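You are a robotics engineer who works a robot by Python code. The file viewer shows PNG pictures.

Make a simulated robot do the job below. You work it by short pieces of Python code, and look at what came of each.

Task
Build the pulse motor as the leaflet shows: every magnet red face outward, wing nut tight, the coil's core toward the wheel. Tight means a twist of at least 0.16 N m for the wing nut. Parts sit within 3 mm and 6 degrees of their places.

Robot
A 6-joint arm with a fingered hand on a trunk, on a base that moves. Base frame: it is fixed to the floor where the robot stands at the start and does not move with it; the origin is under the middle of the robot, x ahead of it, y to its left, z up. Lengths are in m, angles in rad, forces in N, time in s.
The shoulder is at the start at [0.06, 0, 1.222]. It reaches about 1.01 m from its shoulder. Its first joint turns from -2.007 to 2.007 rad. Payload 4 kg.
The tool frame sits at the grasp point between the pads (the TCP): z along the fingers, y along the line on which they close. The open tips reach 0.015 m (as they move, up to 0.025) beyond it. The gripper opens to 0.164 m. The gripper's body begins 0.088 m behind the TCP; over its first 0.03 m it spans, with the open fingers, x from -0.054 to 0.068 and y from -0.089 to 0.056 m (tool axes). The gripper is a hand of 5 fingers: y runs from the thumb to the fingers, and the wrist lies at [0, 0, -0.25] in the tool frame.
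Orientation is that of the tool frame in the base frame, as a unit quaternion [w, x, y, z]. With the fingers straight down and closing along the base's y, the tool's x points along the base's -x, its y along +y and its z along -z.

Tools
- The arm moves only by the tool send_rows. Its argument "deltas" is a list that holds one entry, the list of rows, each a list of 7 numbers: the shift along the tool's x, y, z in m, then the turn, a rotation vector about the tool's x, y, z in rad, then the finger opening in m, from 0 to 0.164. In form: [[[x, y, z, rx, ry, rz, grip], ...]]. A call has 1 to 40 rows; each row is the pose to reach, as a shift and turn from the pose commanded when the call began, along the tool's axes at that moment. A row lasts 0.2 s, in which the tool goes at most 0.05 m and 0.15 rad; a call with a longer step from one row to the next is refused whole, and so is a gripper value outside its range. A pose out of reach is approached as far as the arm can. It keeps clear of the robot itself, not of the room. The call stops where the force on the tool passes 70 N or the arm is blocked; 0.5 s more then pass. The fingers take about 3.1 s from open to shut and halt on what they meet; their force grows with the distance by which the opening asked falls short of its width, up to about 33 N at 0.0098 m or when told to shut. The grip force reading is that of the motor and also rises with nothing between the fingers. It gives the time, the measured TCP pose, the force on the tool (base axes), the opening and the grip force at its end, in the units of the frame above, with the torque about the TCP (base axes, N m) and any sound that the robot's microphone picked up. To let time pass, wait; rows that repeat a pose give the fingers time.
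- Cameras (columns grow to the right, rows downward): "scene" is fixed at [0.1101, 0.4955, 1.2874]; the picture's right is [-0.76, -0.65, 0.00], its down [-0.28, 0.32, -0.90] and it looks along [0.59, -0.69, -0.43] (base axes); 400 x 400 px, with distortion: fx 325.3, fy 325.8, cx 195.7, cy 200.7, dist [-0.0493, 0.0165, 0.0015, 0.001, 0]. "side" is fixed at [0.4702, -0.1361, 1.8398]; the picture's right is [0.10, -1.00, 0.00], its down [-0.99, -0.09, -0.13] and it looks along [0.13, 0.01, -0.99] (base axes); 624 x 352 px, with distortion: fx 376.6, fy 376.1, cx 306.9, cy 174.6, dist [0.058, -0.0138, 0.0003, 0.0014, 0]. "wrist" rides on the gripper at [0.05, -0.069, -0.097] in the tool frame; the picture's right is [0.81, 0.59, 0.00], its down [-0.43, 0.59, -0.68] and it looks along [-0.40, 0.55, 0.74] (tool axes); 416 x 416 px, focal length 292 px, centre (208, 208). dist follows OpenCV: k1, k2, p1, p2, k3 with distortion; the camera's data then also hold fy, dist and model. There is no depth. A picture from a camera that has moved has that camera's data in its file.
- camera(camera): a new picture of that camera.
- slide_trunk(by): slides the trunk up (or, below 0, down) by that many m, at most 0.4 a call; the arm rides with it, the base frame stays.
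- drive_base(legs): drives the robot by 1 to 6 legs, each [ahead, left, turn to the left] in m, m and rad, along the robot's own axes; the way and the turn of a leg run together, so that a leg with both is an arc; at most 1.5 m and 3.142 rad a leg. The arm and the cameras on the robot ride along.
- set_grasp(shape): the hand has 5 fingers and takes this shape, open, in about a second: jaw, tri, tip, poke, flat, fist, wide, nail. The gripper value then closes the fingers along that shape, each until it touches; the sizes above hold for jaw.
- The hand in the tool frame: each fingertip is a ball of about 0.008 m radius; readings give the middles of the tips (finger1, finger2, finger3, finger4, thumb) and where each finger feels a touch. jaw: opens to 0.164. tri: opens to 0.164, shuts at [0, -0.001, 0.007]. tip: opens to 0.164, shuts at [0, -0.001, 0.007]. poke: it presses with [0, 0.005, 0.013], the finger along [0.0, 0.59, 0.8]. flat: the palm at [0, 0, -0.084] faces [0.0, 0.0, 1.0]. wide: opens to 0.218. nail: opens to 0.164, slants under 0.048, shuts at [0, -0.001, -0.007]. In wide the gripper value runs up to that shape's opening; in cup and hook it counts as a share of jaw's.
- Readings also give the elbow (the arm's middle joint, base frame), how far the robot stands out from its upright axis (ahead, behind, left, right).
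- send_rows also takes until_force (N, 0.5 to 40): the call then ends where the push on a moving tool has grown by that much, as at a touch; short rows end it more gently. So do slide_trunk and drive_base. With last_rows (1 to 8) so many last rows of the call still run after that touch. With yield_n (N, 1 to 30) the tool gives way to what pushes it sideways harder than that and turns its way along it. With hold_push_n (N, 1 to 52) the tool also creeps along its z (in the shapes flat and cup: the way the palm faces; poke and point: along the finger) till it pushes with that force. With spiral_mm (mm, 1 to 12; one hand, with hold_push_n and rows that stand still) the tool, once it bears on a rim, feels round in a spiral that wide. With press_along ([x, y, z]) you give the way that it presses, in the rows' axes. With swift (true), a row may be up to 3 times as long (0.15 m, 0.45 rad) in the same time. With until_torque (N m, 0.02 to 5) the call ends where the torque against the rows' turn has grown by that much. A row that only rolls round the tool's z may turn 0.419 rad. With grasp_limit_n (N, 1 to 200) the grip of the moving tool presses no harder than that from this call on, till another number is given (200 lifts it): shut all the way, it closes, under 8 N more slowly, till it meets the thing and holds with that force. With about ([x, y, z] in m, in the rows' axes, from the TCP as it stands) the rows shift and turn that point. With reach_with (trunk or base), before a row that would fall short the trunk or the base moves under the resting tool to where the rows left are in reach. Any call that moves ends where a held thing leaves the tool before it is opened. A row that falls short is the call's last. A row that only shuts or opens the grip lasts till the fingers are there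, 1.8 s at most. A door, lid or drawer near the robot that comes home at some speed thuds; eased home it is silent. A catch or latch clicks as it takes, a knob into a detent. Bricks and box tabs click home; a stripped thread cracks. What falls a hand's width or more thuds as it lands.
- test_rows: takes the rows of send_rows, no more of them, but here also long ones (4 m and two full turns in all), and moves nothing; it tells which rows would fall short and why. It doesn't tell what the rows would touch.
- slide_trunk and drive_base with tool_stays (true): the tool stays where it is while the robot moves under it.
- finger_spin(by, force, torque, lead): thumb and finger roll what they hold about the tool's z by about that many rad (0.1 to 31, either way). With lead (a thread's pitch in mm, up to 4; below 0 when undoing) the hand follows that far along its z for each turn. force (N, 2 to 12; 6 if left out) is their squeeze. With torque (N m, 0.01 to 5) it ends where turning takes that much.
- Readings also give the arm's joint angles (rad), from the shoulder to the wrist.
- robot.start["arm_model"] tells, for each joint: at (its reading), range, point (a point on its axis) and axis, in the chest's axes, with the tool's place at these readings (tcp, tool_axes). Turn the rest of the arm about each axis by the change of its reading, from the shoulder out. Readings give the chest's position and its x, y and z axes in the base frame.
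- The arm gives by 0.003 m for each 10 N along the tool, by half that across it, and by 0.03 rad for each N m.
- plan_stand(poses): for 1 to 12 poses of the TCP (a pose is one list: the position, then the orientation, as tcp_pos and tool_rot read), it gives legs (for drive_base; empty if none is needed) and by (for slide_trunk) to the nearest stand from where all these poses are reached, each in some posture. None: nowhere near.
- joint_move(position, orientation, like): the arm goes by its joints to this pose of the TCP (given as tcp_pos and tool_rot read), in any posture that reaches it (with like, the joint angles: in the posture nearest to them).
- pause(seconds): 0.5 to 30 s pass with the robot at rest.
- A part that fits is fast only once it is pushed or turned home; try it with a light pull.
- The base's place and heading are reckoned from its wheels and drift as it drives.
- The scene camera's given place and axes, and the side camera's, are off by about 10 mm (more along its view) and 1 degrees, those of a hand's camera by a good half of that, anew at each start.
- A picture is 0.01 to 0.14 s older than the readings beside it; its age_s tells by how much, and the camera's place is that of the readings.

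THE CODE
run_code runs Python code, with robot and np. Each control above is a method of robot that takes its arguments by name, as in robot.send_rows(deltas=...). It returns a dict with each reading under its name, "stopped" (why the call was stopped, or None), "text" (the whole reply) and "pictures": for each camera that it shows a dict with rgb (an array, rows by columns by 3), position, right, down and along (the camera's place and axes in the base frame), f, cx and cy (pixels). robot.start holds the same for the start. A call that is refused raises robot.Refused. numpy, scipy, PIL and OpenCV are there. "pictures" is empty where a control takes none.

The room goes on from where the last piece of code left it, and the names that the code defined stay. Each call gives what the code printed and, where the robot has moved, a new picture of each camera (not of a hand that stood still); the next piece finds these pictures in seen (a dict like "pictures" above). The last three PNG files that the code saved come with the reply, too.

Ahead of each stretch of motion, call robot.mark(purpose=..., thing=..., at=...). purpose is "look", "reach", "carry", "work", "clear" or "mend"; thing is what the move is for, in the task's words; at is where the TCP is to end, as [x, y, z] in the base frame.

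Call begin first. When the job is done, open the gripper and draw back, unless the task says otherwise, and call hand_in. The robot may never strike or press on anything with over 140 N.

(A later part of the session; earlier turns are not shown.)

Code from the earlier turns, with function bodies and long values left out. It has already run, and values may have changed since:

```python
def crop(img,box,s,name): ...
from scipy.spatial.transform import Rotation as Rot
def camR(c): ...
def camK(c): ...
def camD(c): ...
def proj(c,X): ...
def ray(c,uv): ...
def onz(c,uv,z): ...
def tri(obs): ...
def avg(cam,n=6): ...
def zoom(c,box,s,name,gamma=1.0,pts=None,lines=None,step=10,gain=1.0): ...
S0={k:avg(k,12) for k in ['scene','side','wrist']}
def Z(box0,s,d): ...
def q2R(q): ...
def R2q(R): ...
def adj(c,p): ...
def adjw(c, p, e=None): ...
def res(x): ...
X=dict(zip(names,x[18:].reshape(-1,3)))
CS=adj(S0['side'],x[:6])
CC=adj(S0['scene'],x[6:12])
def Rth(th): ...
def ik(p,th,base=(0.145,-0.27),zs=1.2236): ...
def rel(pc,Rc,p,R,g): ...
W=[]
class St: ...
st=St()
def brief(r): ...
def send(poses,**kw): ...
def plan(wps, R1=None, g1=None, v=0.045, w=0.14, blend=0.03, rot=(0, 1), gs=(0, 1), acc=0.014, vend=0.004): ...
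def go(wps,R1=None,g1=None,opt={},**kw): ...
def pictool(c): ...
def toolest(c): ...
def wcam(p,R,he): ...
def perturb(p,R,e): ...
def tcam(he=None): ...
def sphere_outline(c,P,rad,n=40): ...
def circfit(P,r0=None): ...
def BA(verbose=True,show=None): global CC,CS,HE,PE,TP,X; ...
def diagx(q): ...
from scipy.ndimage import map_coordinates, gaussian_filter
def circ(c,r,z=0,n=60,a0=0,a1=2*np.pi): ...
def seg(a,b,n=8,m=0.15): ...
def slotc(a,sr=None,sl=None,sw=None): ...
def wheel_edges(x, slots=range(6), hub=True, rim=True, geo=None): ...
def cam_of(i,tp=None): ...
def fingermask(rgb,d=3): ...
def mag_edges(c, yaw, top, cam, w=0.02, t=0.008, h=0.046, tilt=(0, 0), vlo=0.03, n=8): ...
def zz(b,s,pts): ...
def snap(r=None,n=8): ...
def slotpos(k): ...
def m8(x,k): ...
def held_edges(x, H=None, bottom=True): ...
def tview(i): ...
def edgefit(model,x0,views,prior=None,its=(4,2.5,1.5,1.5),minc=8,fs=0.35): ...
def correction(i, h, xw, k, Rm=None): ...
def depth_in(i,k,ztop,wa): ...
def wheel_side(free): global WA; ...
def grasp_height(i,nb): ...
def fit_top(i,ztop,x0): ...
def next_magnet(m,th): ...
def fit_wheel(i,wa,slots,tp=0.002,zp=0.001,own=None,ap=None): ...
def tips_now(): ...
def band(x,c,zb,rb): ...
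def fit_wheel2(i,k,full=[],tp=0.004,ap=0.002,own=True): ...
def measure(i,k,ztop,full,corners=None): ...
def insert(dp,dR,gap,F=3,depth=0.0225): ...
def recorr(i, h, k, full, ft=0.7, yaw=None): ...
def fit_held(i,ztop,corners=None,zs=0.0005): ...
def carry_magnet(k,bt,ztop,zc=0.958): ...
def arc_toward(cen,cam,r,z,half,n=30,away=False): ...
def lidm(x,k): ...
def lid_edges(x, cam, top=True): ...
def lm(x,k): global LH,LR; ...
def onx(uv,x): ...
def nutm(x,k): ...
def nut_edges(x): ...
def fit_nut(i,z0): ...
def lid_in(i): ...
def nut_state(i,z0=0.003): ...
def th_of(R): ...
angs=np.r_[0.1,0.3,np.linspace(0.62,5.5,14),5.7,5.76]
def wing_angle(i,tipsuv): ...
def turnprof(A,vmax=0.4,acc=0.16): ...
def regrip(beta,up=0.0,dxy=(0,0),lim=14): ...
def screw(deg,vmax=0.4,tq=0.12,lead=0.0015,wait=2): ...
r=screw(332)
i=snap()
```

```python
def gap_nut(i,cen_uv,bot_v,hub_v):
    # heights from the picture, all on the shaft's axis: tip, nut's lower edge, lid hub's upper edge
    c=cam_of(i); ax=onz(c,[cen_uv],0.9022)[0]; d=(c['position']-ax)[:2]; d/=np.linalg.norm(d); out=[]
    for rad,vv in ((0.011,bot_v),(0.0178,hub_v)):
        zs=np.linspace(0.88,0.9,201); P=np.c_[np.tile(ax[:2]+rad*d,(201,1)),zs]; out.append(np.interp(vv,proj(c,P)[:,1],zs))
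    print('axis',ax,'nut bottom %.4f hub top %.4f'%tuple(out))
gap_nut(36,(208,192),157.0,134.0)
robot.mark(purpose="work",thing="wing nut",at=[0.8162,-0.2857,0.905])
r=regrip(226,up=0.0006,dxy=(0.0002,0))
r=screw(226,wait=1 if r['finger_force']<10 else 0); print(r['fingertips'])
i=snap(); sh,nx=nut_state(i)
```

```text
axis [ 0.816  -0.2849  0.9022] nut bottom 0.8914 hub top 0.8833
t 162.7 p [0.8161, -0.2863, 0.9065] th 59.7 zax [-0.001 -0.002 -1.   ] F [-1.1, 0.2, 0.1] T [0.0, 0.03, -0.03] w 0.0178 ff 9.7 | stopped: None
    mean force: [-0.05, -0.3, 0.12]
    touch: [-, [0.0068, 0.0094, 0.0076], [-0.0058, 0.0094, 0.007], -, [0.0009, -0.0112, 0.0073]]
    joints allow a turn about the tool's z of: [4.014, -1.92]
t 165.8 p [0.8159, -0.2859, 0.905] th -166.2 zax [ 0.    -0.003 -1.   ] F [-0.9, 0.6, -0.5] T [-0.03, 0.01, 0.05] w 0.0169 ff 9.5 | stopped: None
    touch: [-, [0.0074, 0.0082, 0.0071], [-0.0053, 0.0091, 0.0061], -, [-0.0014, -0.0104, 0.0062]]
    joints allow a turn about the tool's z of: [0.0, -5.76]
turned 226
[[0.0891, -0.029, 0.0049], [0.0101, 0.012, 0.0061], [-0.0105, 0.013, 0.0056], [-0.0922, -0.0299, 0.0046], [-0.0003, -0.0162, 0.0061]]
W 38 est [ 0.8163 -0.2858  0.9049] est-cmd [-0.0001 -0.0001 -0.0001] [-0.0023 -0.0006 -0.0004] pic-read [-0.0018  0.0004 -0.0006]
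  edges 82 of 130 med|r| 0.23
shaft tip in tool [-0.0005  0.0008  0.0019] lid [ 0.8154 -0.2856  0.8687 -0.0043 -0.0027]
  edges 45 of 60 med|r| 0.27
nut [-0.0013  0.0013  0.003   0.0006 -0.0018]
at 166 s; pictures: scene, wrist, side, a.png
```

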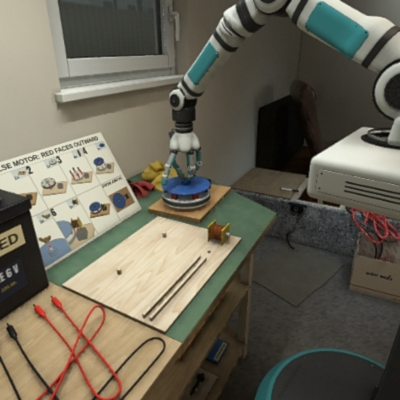

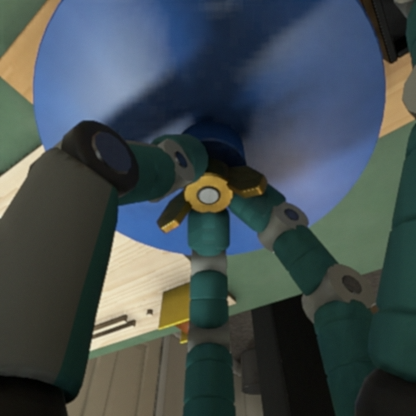

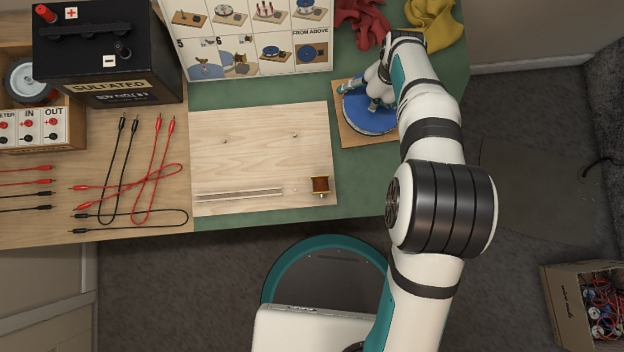

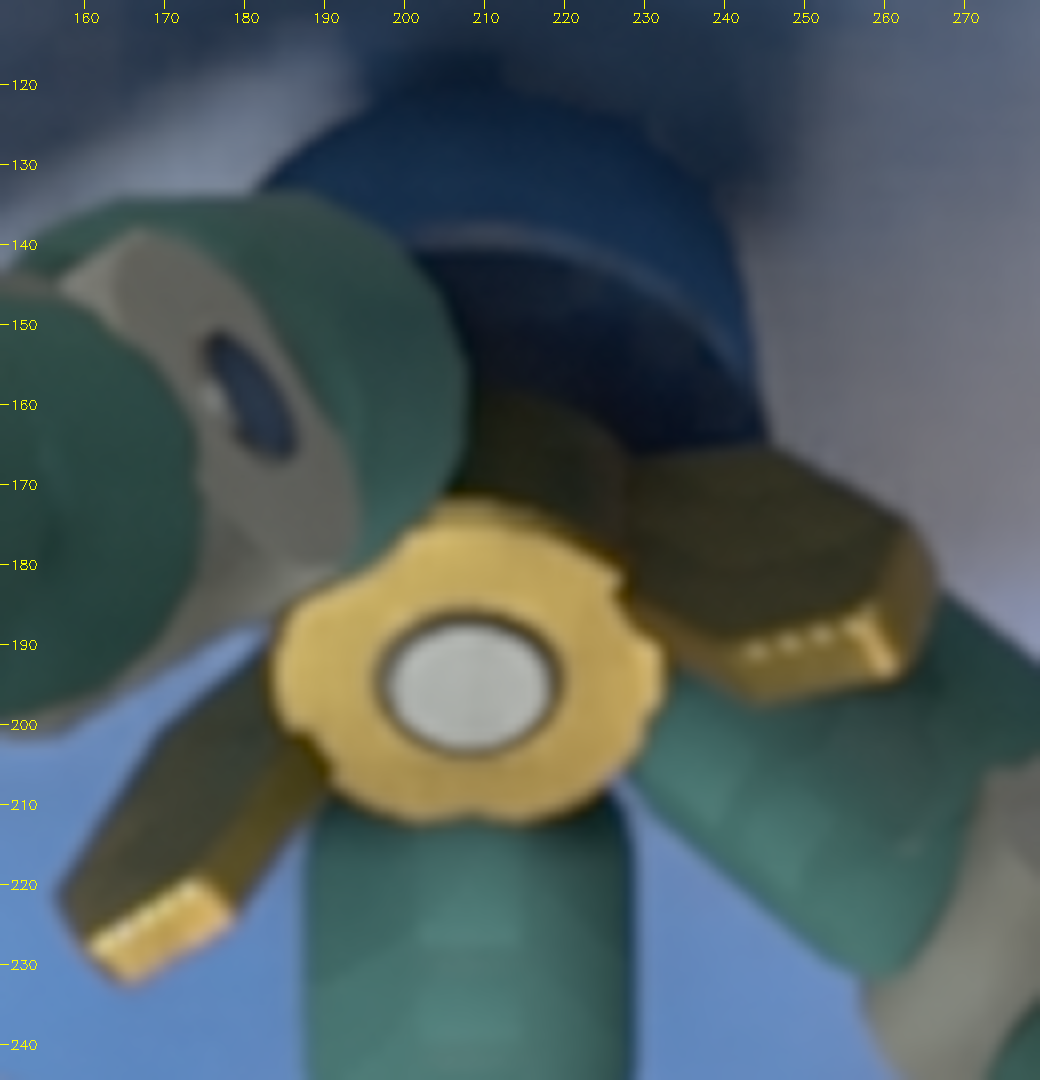

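```python
def heights(i,nut=True):
    c=cam_of(i); c['mask']=fingermask(c['rgb'],1); p,Rr=toolest(W[i]); d=c['position'][:2]-p[:2]; a=np.arctan2(d[1],d[0])
    g=c['rgb'].mean(2); ys,xs=np.mgrid[:416,:416]
    # shaft tip: bright grey disc
    cy=228 if not nut else 193
    m=(np.hypot(xs-208,(ys-cy)*1.2)<14)&(g>0.7*g[cy,208])&(np.abs(c['rgb'][...,0]-c['rgb'][...,2])<25)
    u=(xs[m].mean(),ys[m].mean()); ax=onz(c,[u],0.9022)[0]
    xt=edgefit(lambda x,k:[(circ(x[:2],x[2],0.9022,30),0)],np.r_[ax[:2],0.0043],[c],its=(1.5,1.2)); ax=xt[:2]
    def prof(rad,lo,hi,da=0):
        zs=np.arange(lo,hi,0.00025); out=[]
        for z in zs:
            uv=proj(c,circ(ax,rad,z,7,a+da-0.15,a+da+0.15)); out.append([map_coordinates(c['rgb'][...,ch],[uv[:,1],uv[:,0]],order=1).mean() for ch in range(3)])
        return zs,np.array(out)
    return c,ax,xt,prof,a
c,ax,xt,prof,a=heights(30,False); print(xt)
xh=edgefit(lambda x,k:[(circ(ax,x[0],x[1],14,a-1.3,a+1.3),0),(circ(ax,x[2],x[1],16,a-1.0,a+1.7),0),(circ(ax,x[2],x[1],6,a-2.0,a-1.5),0)],[0.0061,0.8855,0.017],[c],its=(3,2,1.5),minc=3); print('hub hole r, z, outer r',xh)
for j in (34,35,36,37,38):
    c,ax,xt,prof,a=heights(j)
    xn=edgefit(lambda x,k:[(circ(ax,0.0103,x[0],10,a-0.3,a+0.3),0),(circ(ax,0.0103,x[0],10,a+np.pi-0.3,a+np.pi+0.3),0)],[0.9025],[c],its=(3,2,1.5),minc=3); print(j,'tip r %.4f nut top %.4f'%(xt[2],xn[0]))
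import matplotlib; matplotlib.use('Agg'); import matplotlib.pyplot as plt
fig,axs=plt.subplots(2,1,figsize=(11,8))
for j in (34,35,38):
    c,ax,xt,prof,a=heights(j)
    for A,(rad,lo,hi) in zip(axs,((0.011,0.884,0.906),(0.0178,0.878,0.892))):
        zs,o=prof(rad,lo,hi,0.2 if rad<0.015 else 0.1); A.plot(zs,o[:,2],label=str(j)+' b'); A.plot(zs,o[:,1],'--'); A.grid(True); A.legend()
plt.savefig('a.png')
```

```text
edges 17 of 30 med|r| 0.06
[ 0.8161 -0.2851  0.0041]
  edges 29 of 36 med|r| 0.18
hub hole r, z, outer r [0.0054 0.8849 0.0175]
  edges 30 of 30 med|r| 0.16
  edges 20 of 20 med|r| 0.20
34 tip r 0.0040 nut top 0.9043
  edges 30 of 30 med|r| 0.09
  edges 10 of 20 med|r| 0.14
35 tip r 0.0041 nut top 0.9035
  edges 30 of 30 med|r| 0.08
  edges 19 of 20 med|r| 0.51
36 tip r 0.0041 nut top 0.9039
  edges 30 of 30 med|r| 0.01
  edges 18 of 20 med|r| 0.17
37 tip r 0.0041 nut top 0.9025
  edges 30 of 30 med|r| 0.02
  edges 15 of 20 med|r| 0.07
38 tip r 0.0041 nut top 0.9016
Traceback (most recent call last):
  File "code73", line 21, in <module>
    import matplotlib; matplotlib.use('Agg'); import matplotlib.pyplot as plt
    ^^^^^^^^^^^^^^^^^
ModuleNotFoundError: No module named 'matplotlib'
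at 166 s; pictures: none, as the robot has not moved
```

```python
for j in (35,38):
    c,ax,xt,prof,a=heights(j)
    zs,o=prof(0.011,0.884,0.9045,0.2); print(j,'nut side'); print(' '.join('%.4f:%d/%d'%(z,k[1],k[2]) for z,k in zip(zs[::2],o[::2])))
    zs,o=prof(0.018,0.881,0.889,0.1); print('hub'); print(' '.join('%.4f:%d/%d'%(z,k[0],k[2]) for z,k in zip(zs[::2],o[::2])))
print(wing_angle(38,[(259.5,190),(163.5,230)]),wing_angle(37,[(232,168),(188,245)]),wing_angle(35,[(256.5,184.5),(168,233)]))
```

```text
edges 30 of 30 med|r| 0.09
35 nut side
0.8840:26/28 0.8845:27/29 0.8850:28/30 0.8855:29/31 0.8860:31/31 0.8865:31/32 0.8870:32/33 0.8875:34/34 0.8880:34/35 0.8885:35/35 0.8890:36/36 0.8895:38/37 0.8900:38/37 0.8905:39/38 0.8910:40/38 0.8915:40/38 0.8920:40/39 0.8925:40/39 0.8930:41/39 0.8935:41/39 0.8940:42/40 0.8945:42/40 0.8950:43/41 0.8955:43/41 0.8960:43/41 0.8965:44/41 0.8970:44/41 0.8975:44/41 0.8980:44/41 0.8985:43/40 0.8990:43/39 0.8995:42/38 0.9000:41/37 0.9005:40/35 0.9010:39/32 0.9015:42/32 0.9020:49/35 0.9025:61/40 0.9030:71/43 0.9035:80/44 0.9040:93/48
hub
0.8810:10/48 0.8815:10/48 0.8820:11/47 0.8825:13/47 0.8830:15/46 0.8835:18/46 0.8840:20/45 0.8845:22/44 0.8850:21/42 0.8855:19/39 0.8860:15/35 0.8865:11/31 0.8870:9/28 0.8875:7/27 0.8880:7/26 0.8885:8/26 0.8890:8/26
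  edges 30 of 30 med|r| 0.02
38 nut side
0.8840:32/33 0.8845:33/34 0.8850:34/34 0.8855:35/35 0.8860:37/36 0.8865:38/37 0.8870:38/37 0.8875:39/38 0.8880:39/38 0.8885:40/39 0.8890:40/39 0.8895:41/39 0.8900:41/39 0.8905:41/40 0.8910:42/40 0.8915:42/40 0.8920:43/41 0.8925:43/41 0.8930:44/42 0.8935:44/42 0.8940:45/42 0.8945:45/43 0.8950:46/43 0.8955:46/43 0.8960:45/43 0.8965:45/42 0.8970:45/42 0.8975:44/41 0.8980:43/39 0.8985:42/37 0.8990:42/36 0.8995:43/35 0.9000:50/37 0.9005:59/41 0.9010:68/43 0.9015:75/43 0.9020:88/47 0.9025:109/57 0.9030:132/70 0.9035:146/76 0.9040:150/74
hub
0.8810:8/44 0.8815:8/44 0.8820:8/43 0.8825:9/43 0.8830:11/44 0.8835:14/44 0.8840:17/45 0.8845:19/46 0.8850:21/45 0.8855:21/43 0.8860:19/39 0.8865:15/34 0.8870:11/28 0.8875:8/25 0.8880:7/23 0.8885:8/23 0.8890:9/24
(np.float64(6.516385690409129), np.float64(0.04483077751932416)) (np.float64(-31.078676860876513), np.float64(0.04569845516231129)) (np.float64(-0.6182910111010035), np.float64(0.044616952263014646))
at 166 s; pictures: none, as the robot has not moved
```

```python
robot.mark(purpose="work",thing="wing nut",at=[0.8162,-0.2857,0.902])
r=regrip(332,up=-0.0005)
r=screw(332,wait=2 if r['finger_force']<8 else 0,lead=0.0014)
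i=snap(); print(wing_angle(i,[(232,168),(188,245)])); zoom(W[i],(150,110,280,255),7,'b.png',gamma=0.6)
def nut_top(j):
    c,ax,xt,prof,a=heights(j)
    xn=edgefit(lambda x,k:[(circ(ax,0.0103,x[0],10,a-0.3,a+0.3),0),(circ(ax,0.0103,x[0],10,a+np.pi-0.3,a+np.pi+0.3),0)],[toolest(W[j])[0][2]-0.003],[c],its=(3,2,1.5),minc=3); print(j,'axis',ax,'nut top %.4f'%xn[0]); return xn[0]
nut_top(i)
if not r['stopped']:
    r=regrip(216)
    r=screw(216,wait=2 if r['finger_force']<8 else 0,lead=0.0014)
    i=snap(); nut_top(i); zoom(W[i],(150,110,280,255),7,'a.png',gamma=0.6)
```

```text
t 173.9 p [0.8161, -0.286, 0.9037] th 165.9 zax [ 0.003  0.002 -1.   ] F [1.4, -1.2, -0.7] T [-0.04, -0.03, -0.03] w 0.017 ff 14.0 | stopped: None
    mean force: [0.05, -0.2, 0.06]
    touch: [-, [0.0068, 0.0089, 0.0074], [-0.0076, 0.0102, 0.0056], -, [-0.0005, -0.0099, 0.0056]]
    joints allow a turn about the tool's z of: [5.934, 0.0]
t 177.8 p [0.8154, -0.2857, 0.9025] th -166.2 zax [ 0.002 -0.001 -1.   ] F [0.9, -1.1, -0.7] T [0.02, -0.05, 0.01] w 0.0173 ff 13.9 | stopped: None
    touch: [-, [0.0084, 0.0079, 0.0061], [-0.0079, 0.0094, 0.0063], -, [-0.0015, -0.0103, 0.0062]]
    joints allow a turn about the tool's z of: [0.0, -5.76]
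turned 332
W 39 est [ 0.8174 -0.2857  0.9028] est-cmd [ 0.001   0.     -0.0005] [-0.0021 -0.0015  0.0014] pic-read [0.0014 0.0003 0.0001]
(np.float64(-31.078676860876513), np.float64(0.04569845516231129))
  edges 30 of 30 med|r| 0.08
  edges 20 of 20 med|r| 0.32
39 axis [ 0.8155 -0.2848] nut top 0.9003
t 184.8 p [0.8151, -0.2855, 0.9026] th 49.9 zax [ 0.001 -0.003 -1.   ] F [0.3, 0.7, 0.3] T [0.03, 0.01, -0.03] w 0.0175 ff 10.0 | stopped: None
    mean force: [-0.07, 0.02, -0.02]
    touch: [-, [0.0075, 0.0074, 0.007], [-0.0059, 0.0085, 0.0057], -, [-0.0013, -0.0105, 0.0057]]
    joints allow a turn about the tool's z of: [3.84, -2.094]
t 187.6 p [0.8153, -0.2852, 0.9015] th -166.0 zax [-0.001 -0.004 -1.   ] F [0.0, -0.1, 0.4] T [-0.04, 0.04, 0.05] w 0.0165 ff 13.7 | stopped: None
    touch: [-, [0.0066, 0.0096, 0.009], [-0.0057, 0.0092, 0.0051], -, [0.0, -0.0098, 0.0064]]
    joints allow a turn about the tool's z of: [0.0, -5.76]
turned 216
W 40 est [ 0.8162 -0.2851  0.9016] est-cmd [-0.0002  0.0006 -0.0009] [-0.0038  0.0016  0.0029] pic-read [-0.0009  0.0005 -0.0003]
  edges 30 of 30 med|r| 0.06
  edges 14 of 20 med|r| 0.10
40 axis [ 0.815  -0.2848] nut top 0.8993
at 188 s; pictures: scene, wrist, side, b.png, a.png
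```

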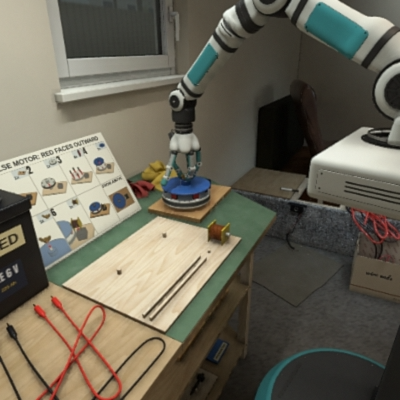

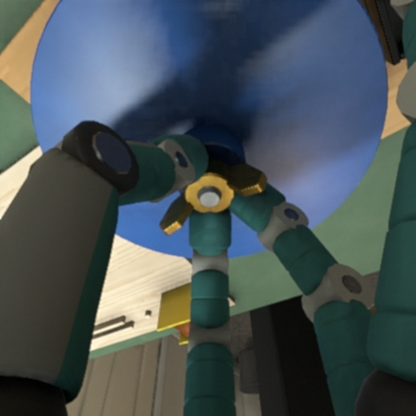

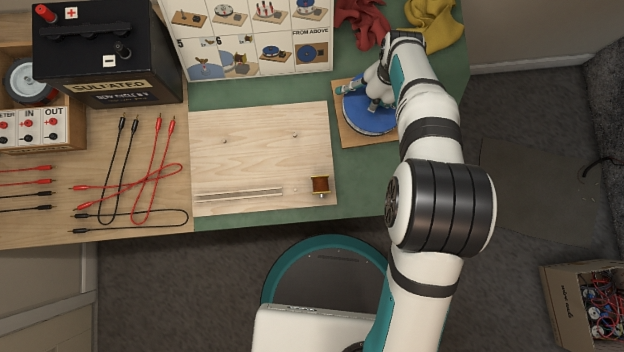

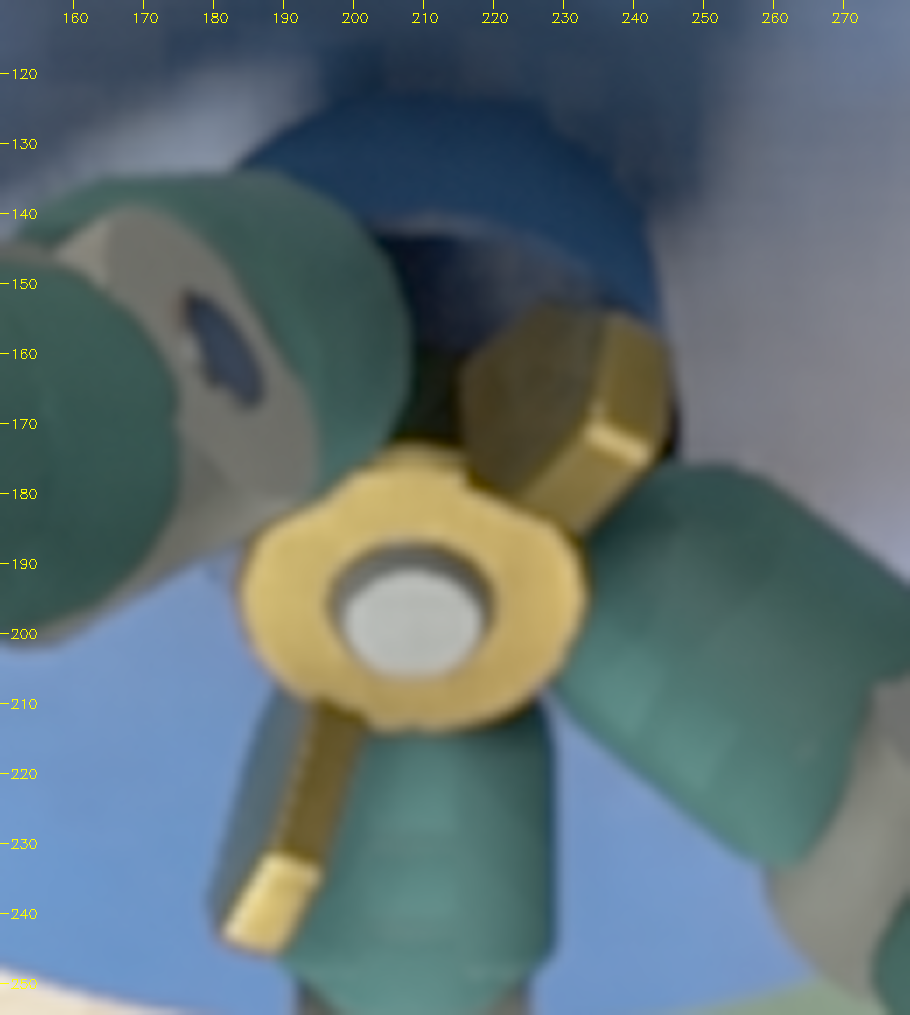

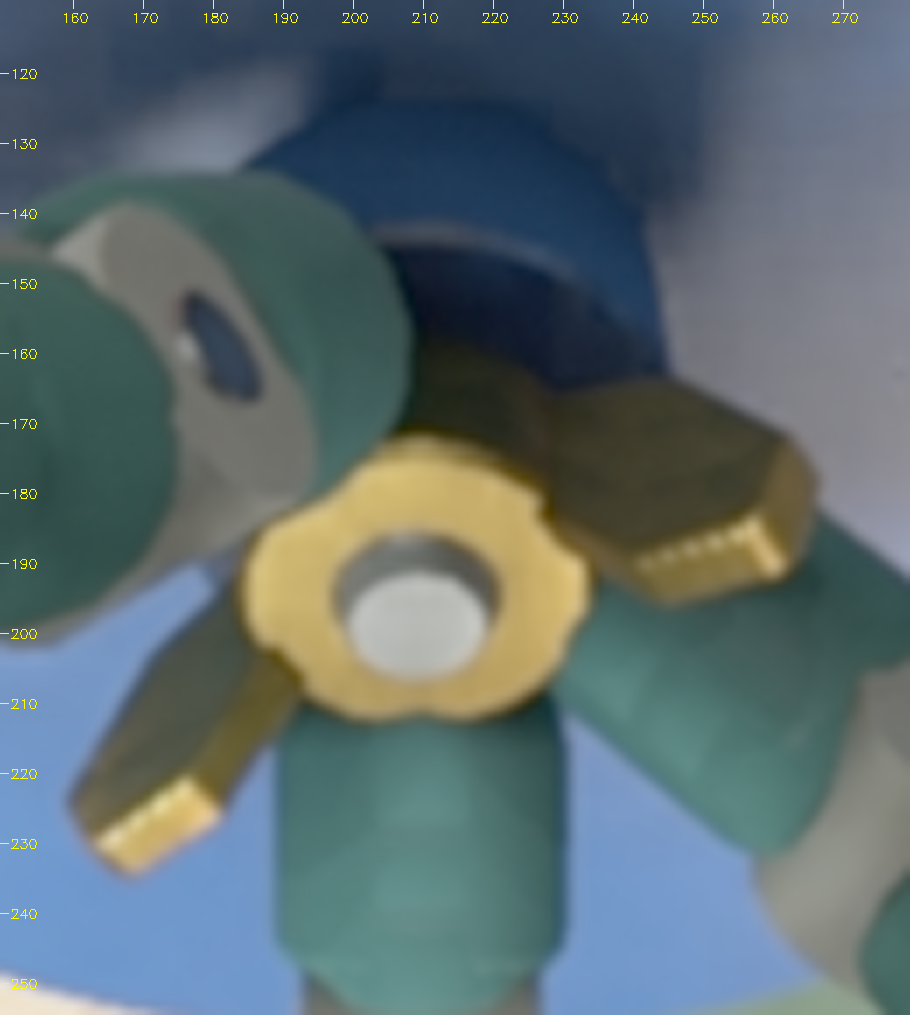

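```python
robot.mark(purpose="work",thing="wing nut",at=[0.8162,-0.2857,0.901])
r=regrip(332,up=0.0005)
r=screw(332,vmax=0.17,tq=0.11,wait=2 if r['finger_force']<8 else 0,lead=0.0012); print(r['fingertips'])
i=snap(); nut_top(i); zoom(W[i],(150,110,280,255),7,'a.png',gamma=0.6);
```

```text
t 195.4 p [0.8163, -0.2865, 0.9027] th 165.6 zax [-0.002 -0.004 -1.   ] F [-0.8, -0.2, 1.0] T [0.0, 0.01, 0.03] w 0.0192 ff 0.0 | stopped: None
    mean force: [-0.14, -0.12, 0.12]
    touch: [-, [0.0081, 0.0077, 0.0073], [-0.0127, 0.011, 0.0121], -, [-0.0013, -0.0112, 0.0069]]
    joints allow a turn about the tool's z of: [5.934, 0.0]
t 197.3 p [0.8141, -0.284, 0.9021] th 132.7 zax [-0.005 -0.004 -1.   ] F [-2.5, 0.2, -0.6] T [0.0, 0.01, 0.16] w 0.0173 ff 13.8 | stopped: stopped in row 7: the torque grew by the amount asked; the commanded pose is now the measured one
    touch: [-, [0.0067, 0.0071, 0.0066], [-0.0066, 0.0105, 0.0067], -, [0.0012, -0.0107, 0.0052]]
    joints allow a turn about the tool's z of: [5.236, -0.698]
    stopped in row 7: the torque grew by the amount asked; the commanded pose is now the measured one
turned 33.08412186071661
[[0.0985, -0.0323, 0.0012], [0.0101, 0.0108, 0.0062], [-0.0059, 0.0136, 0.0071], [-0.0994, -0.0334, 0.0001], [-0.0007, -0.0161, 0.0059]]
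W 41 est [ 0.8149 -0.2843  0.9021] est-cmd [-0.0015  0.0014 -0.0007] [-0.0054  0.0031  0.0005] pic-read [-0.001  -0.0003 -0.0005]
  edges 30 of 30 med|r| 0.10
  edges 15 of 20 med|r| 0.25
41 axis [ 0.8154 -0.2837] nut top 0.8992
at 197 s; pictures: scene, wrist, side, a.png
```

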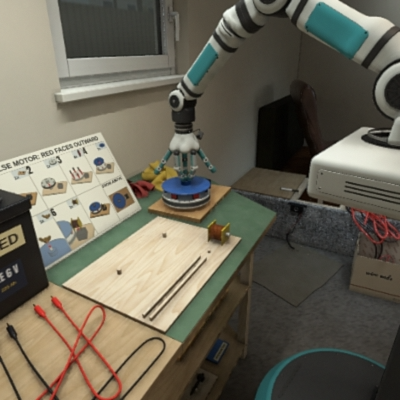

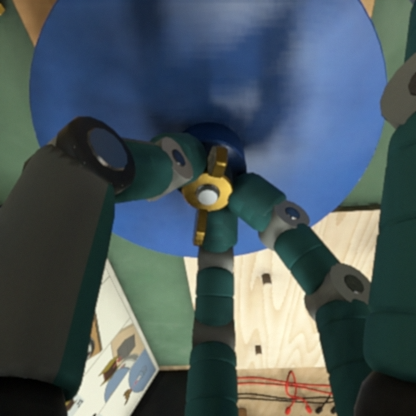

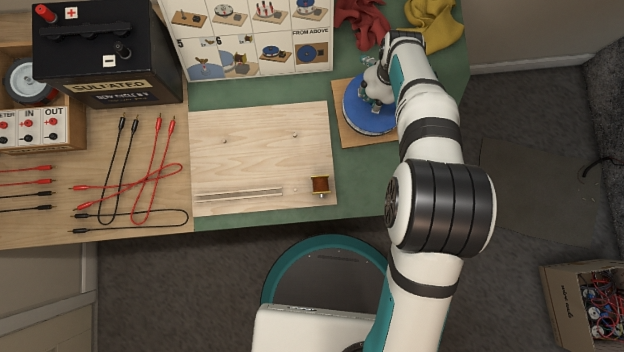

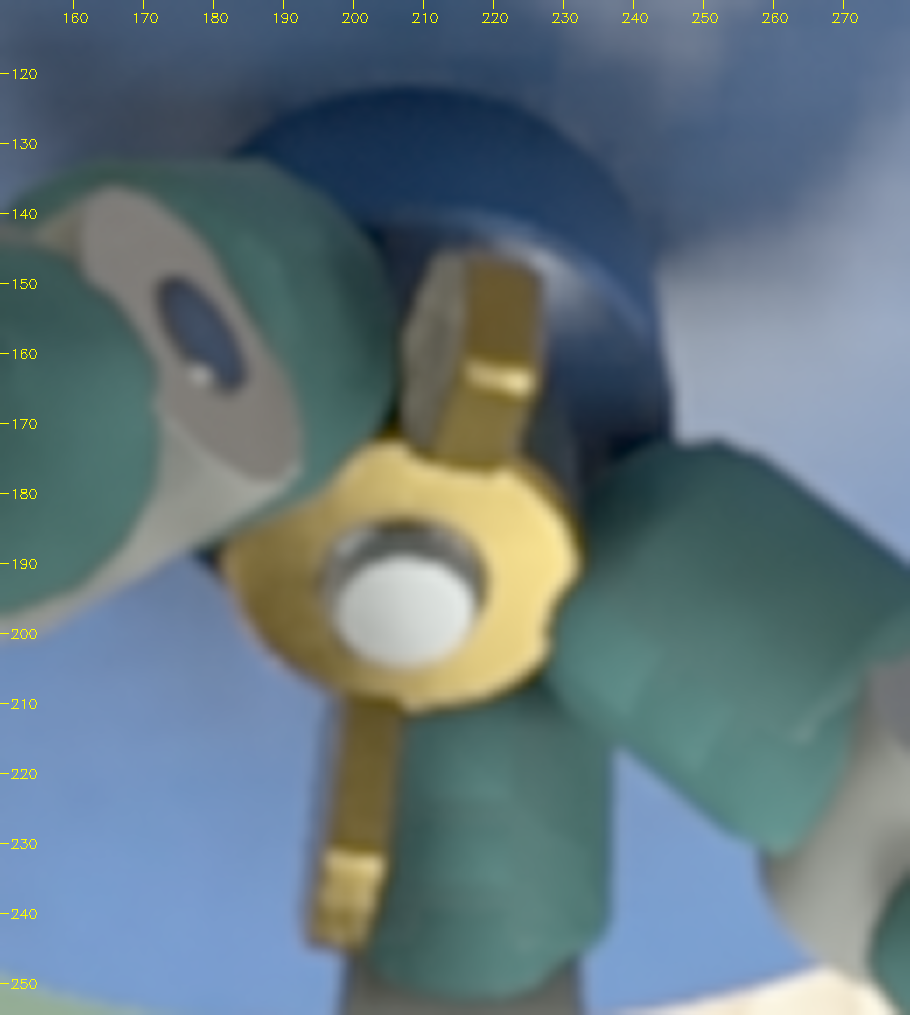

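```python
def board_now():
    sd=avg('side'); cs=dict(CS,rgb=sd['rgb']); cs0=dict(CS,rgb=S0['side']['rgb']); B=np.array([X[k] for k in ['bFL','bFR','bNR','bNL']]); cen=np.r_[0.8162,-0.2855,B[0,2]]
    def m(x,k):
        Q=(B-cen)@Rot.from_rotvec([0,0,x[2]]).as_matrix().T+cen+[x[0],x[1],0]
        return [(seg(Q[i],Q[(i+1)%4],30,0.04),0) for i in range(4)]
    a=edgefit(m,[0,0,0],[cs0],its=(1.5,1.2)); b=edgefit(m,[0,0,0],[cs],its=(2,1.5,1.2)); print('board moved',(b-a)[:2],np.degrees((b-a)[2])); return b-a
board_now()
robot.mark(purpose="work",thing="wing nut",at=[0.8155,-0.285,0.902])
an=np.r_[0,np.arange(0.03,0.46,0.03)]
r=robot.send_rows(deltas=[[[0,0,0,0,0,float(a),0.0] for a in an]],until_torque=0.085,grasp_limit_n=20); st.r=r; brief(r); print(r['fingertips'])
st.R=Rth(th_of(q2R(r['tool_rot']))); st.p=np.array(r['tcp_pos'])
i=snap(); zoom(W[i],(150,110,280,255),7,'a.png',gamma=0.6); board_now()
```

```text
edges 120 of 120 med|r| 0.10
  edges 62 of 120 med|r| 0.11
board moved [ 0.0001 -0.0002] 0.02312487091544471
t 198.8 p [0.8136, -0.2841, 0.9017] th 129.6 zax [-0.006 -0.006 -1.   ] F [-2.8, -0.6, -0.4] T [0.03, 0.0, 0.29] w 0.0184 ff 19.7 | stopped: stopped in row 4: the torque grew by the amount asked; the commanded pose is now the measured one
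    touch: [-, [0.0061, 0.0061, 0.0048], [-0.0083, 0.0092, 0.0073], -, [0.0022, -0.0118, 0.0059]]
    joints allow a turn about the tool's z of: [5.236, -0.698]
    stopped in row 4: the torque grew by the amount asked; the commanded pose is now the measured one
[[0.0985, -0.0323, 0.0012], [0.0101, 0.0108, 0.0062], [-0.0059, 0.0136, 0.0071], [-0.0994, -0.0334, 0.0001], [-0.0007, -0.0161, 0.0059]]
W 42 est [ 0.8142 -0.2846  0.902 ] est-cmd [ 0.0006 -0.0005  0.0003] [-0.005   0.007   0.0006] pic-read [-0.0015 -0.0007  0.0001]
  edges 120 of 120 med|r| 0.10
  edges 62 of 120 med|r| 0.11
board moved [ 0.0002 -0.0002] 0.012505976388124736
at 199 s; pictures: scene, wrist, side, a.png
```

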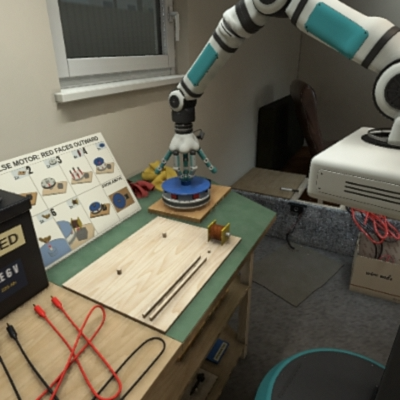

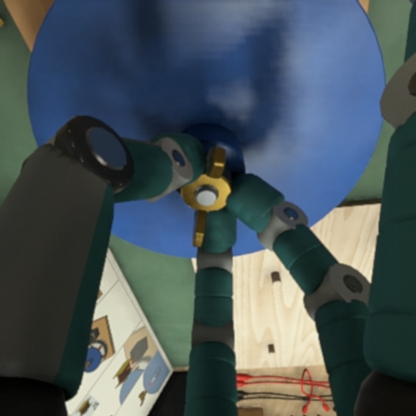

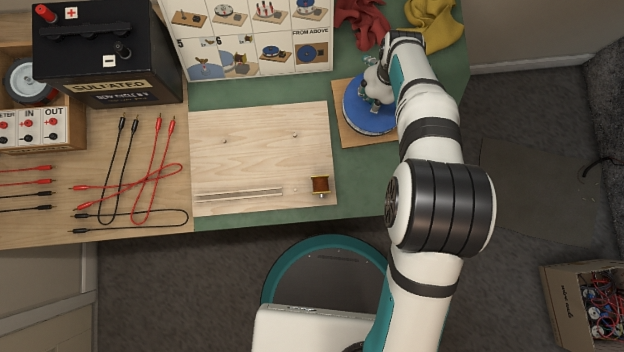

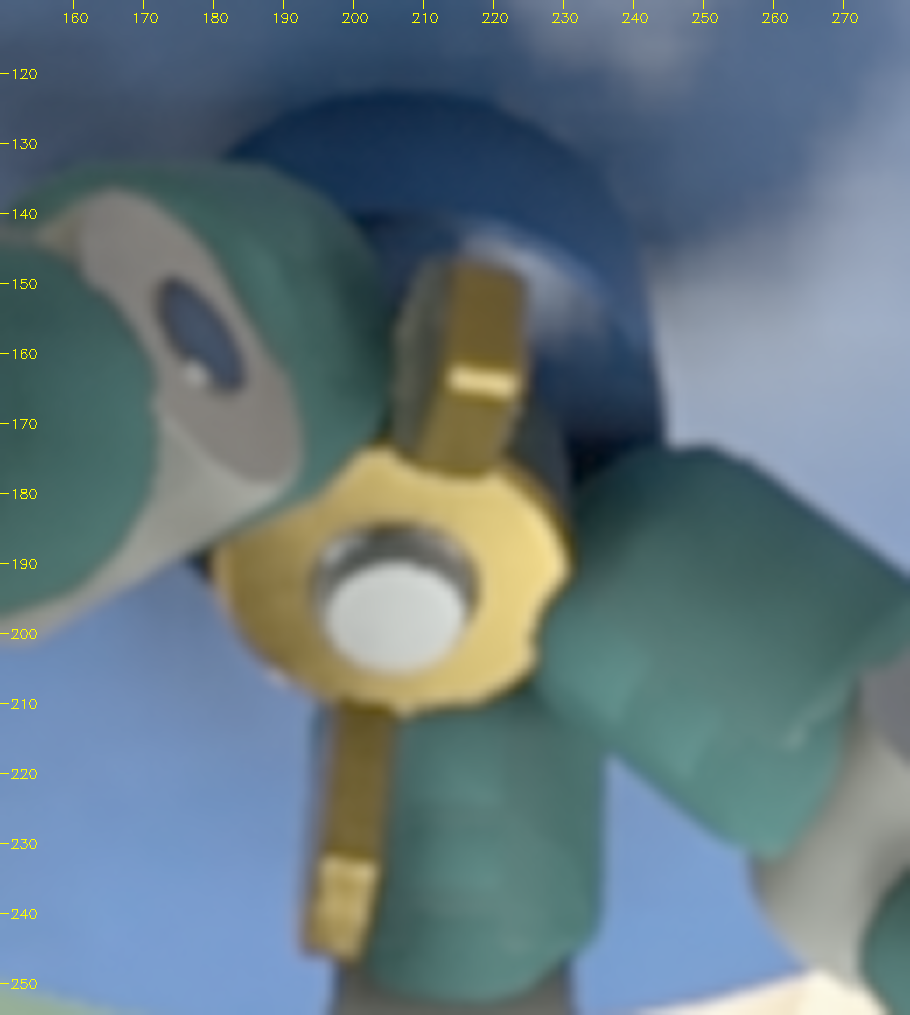

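```python
zoom(W[23],(25,0,225,160),7,'a.png',gamma=0.4)
zoom(W[32],(0,0,200,215),6,'b.png',gamma=0.7)
zoom(W[24],(0,0,215,160),7,'c.png',gamma=0.4)
print(onz(CS,[(321.1,197.7)],0.814),onz(CS,[(320.9,193.3),(319.6,174.7)],0.839))
for k in ['hFL','hFR','hNR','hNL']: print(k,X[k])
```

```text
[[ 0.549  -0.1678  0.814 ]] [[ 0.5586 -0.1655  0.839 ]
 [ 0.6079 -0.1576  0.839 ]]
hFL [ 0.8675 -0.3728  0.8351]
hFR [ 0.8809 -0.425   0.8352]
hNR [ 0.8248 -0.4389  0.8352]
hNL [ 0.8109 -0.3866  0.8352]
at 199 s; pictures: a.png, b.png, c.png
```

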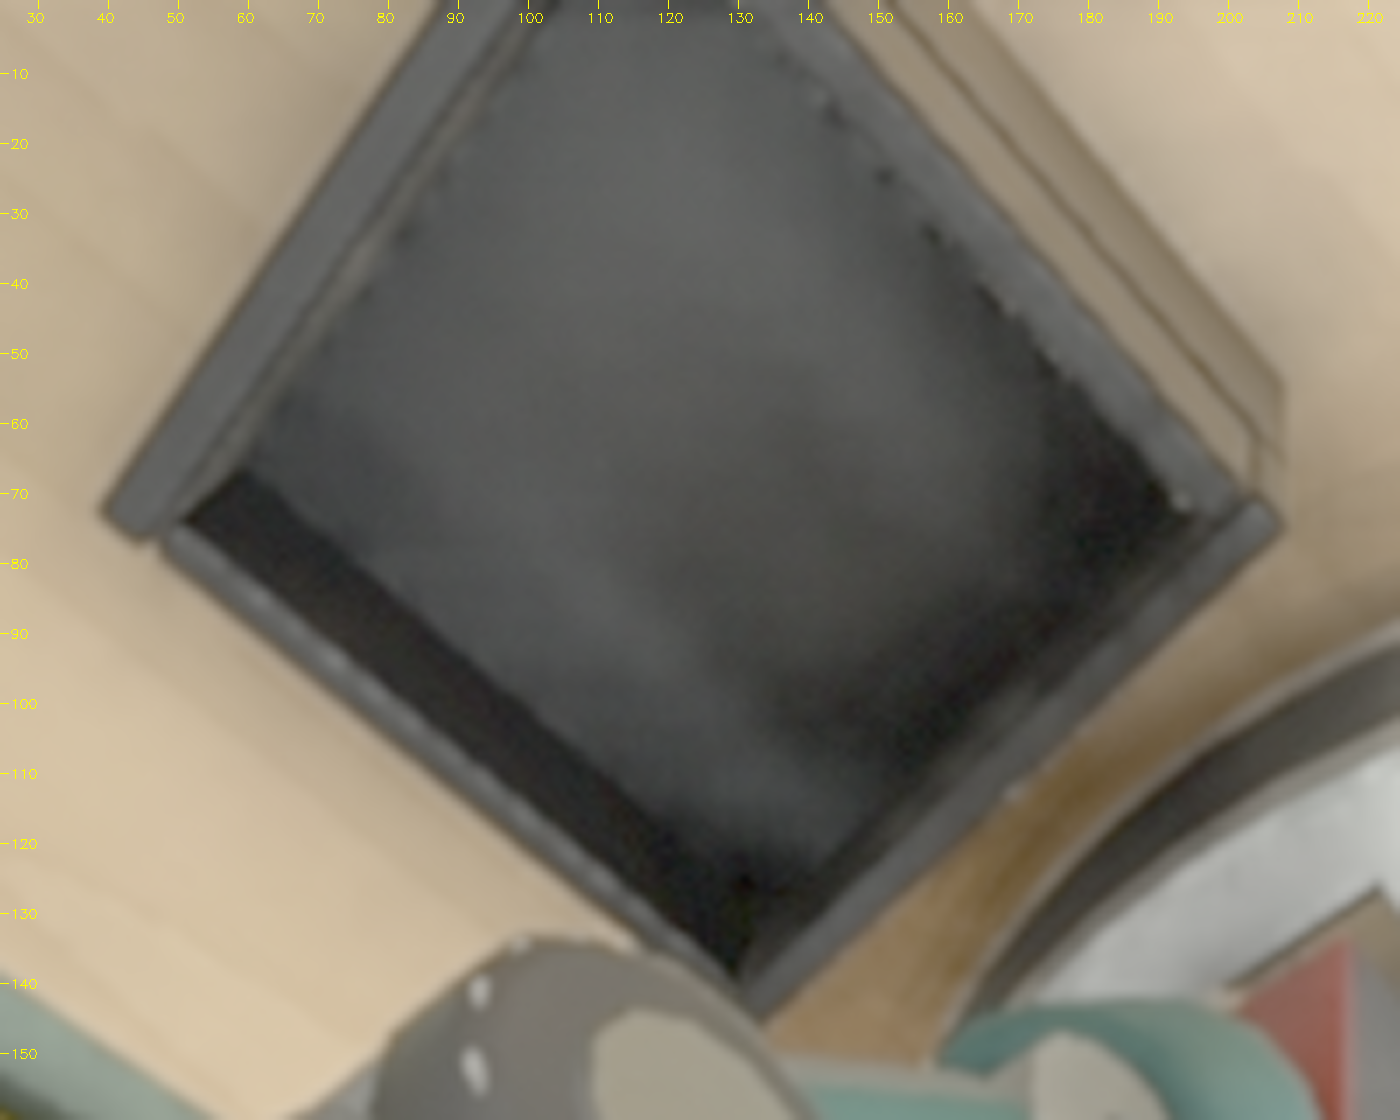

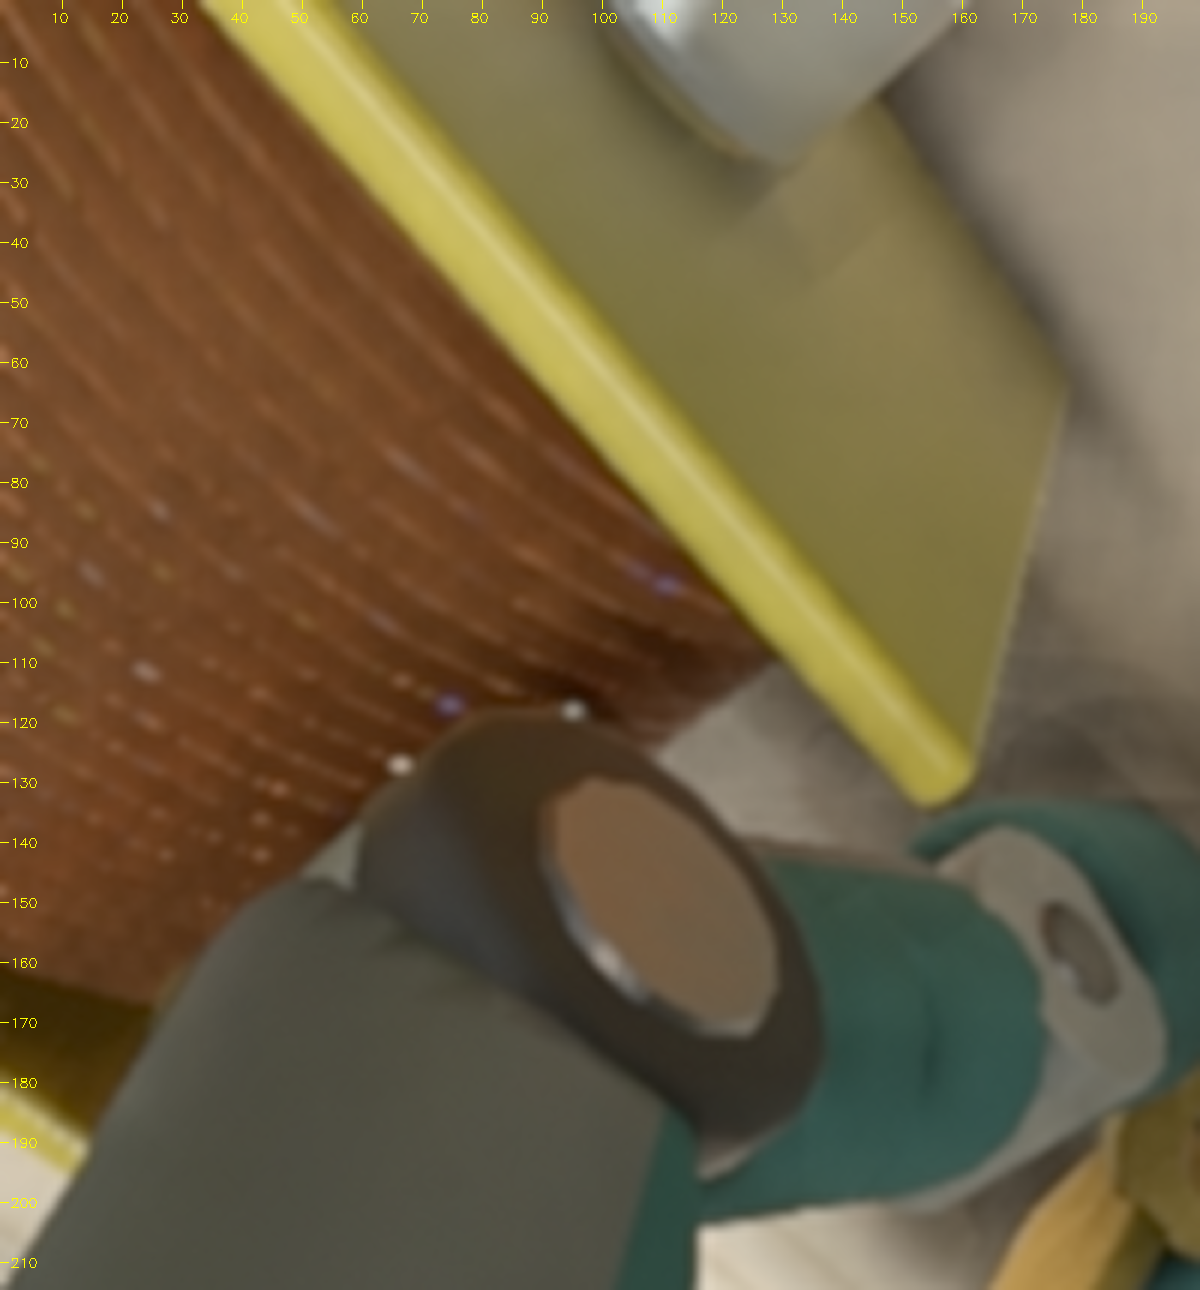

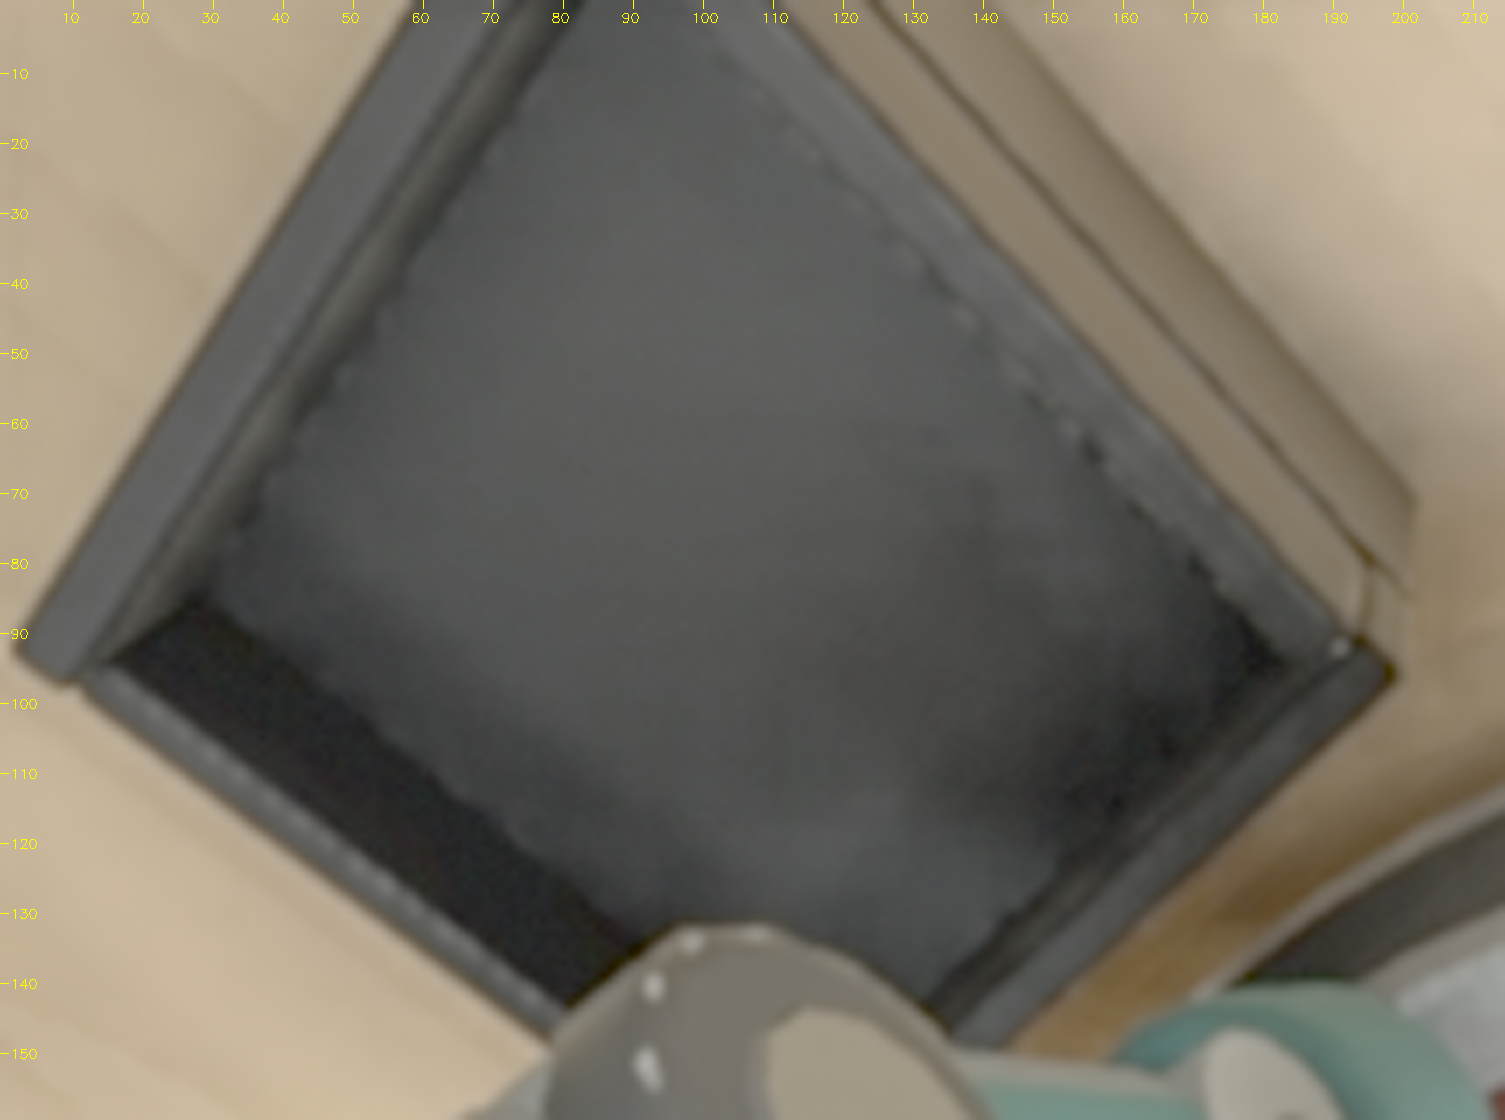

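```python
import inspect
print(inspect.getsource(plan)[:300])
S=dict(CS,rgb=avg('side')['rgb']); C=dict(CC,rgb=avg('scene')['rgb'])
zoom(S,(200,0,560,250),4,'a.png',gamma=0.8,step=20)
zoom(C,(0,0,400,400),3,'b.png',gamma=0.8,step=20)
zoom(W[-1],(0,0,416,416),3,'c.png',gamma=0.8,step=20)
print(st.r['text'])
```

```text
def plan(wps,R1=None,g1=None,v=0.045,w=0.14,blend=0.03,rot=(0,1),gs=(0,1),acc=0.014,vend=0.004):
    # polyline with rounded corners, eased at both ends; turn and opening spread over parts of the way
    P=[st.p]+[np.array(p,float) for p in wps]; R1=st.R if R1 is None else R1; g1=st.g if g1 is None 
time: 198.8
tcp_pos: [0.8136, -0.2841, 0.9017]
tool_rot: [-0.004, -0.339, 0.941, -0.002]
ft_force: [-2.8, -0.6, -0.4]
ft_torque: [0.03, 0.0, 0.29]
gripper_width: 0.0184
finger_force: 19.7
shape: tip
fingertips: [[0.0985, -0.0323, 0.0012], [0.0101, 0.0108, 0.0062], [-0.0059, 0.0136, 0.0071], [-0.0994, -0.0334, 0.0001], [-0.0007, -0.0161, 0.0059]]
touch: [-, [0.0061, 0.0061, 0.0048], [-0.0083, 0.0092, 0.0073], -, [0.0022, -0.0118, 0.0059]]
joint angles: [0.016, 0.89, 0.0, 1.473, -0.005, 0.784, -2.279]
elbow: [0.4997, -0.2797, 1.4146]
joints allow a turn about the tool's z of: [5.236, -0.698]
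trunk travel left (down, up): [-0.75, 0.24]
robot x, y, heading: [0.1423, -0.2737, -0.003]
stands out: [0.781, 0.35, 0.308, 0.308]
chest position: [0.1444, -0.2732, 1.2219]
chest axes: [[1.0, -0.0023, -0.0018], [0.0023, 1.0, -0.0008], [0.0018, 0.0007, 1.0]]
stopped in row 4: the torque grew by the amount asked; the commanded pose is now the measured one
at 199 s; pictures: a.png, b.png, c.png
```

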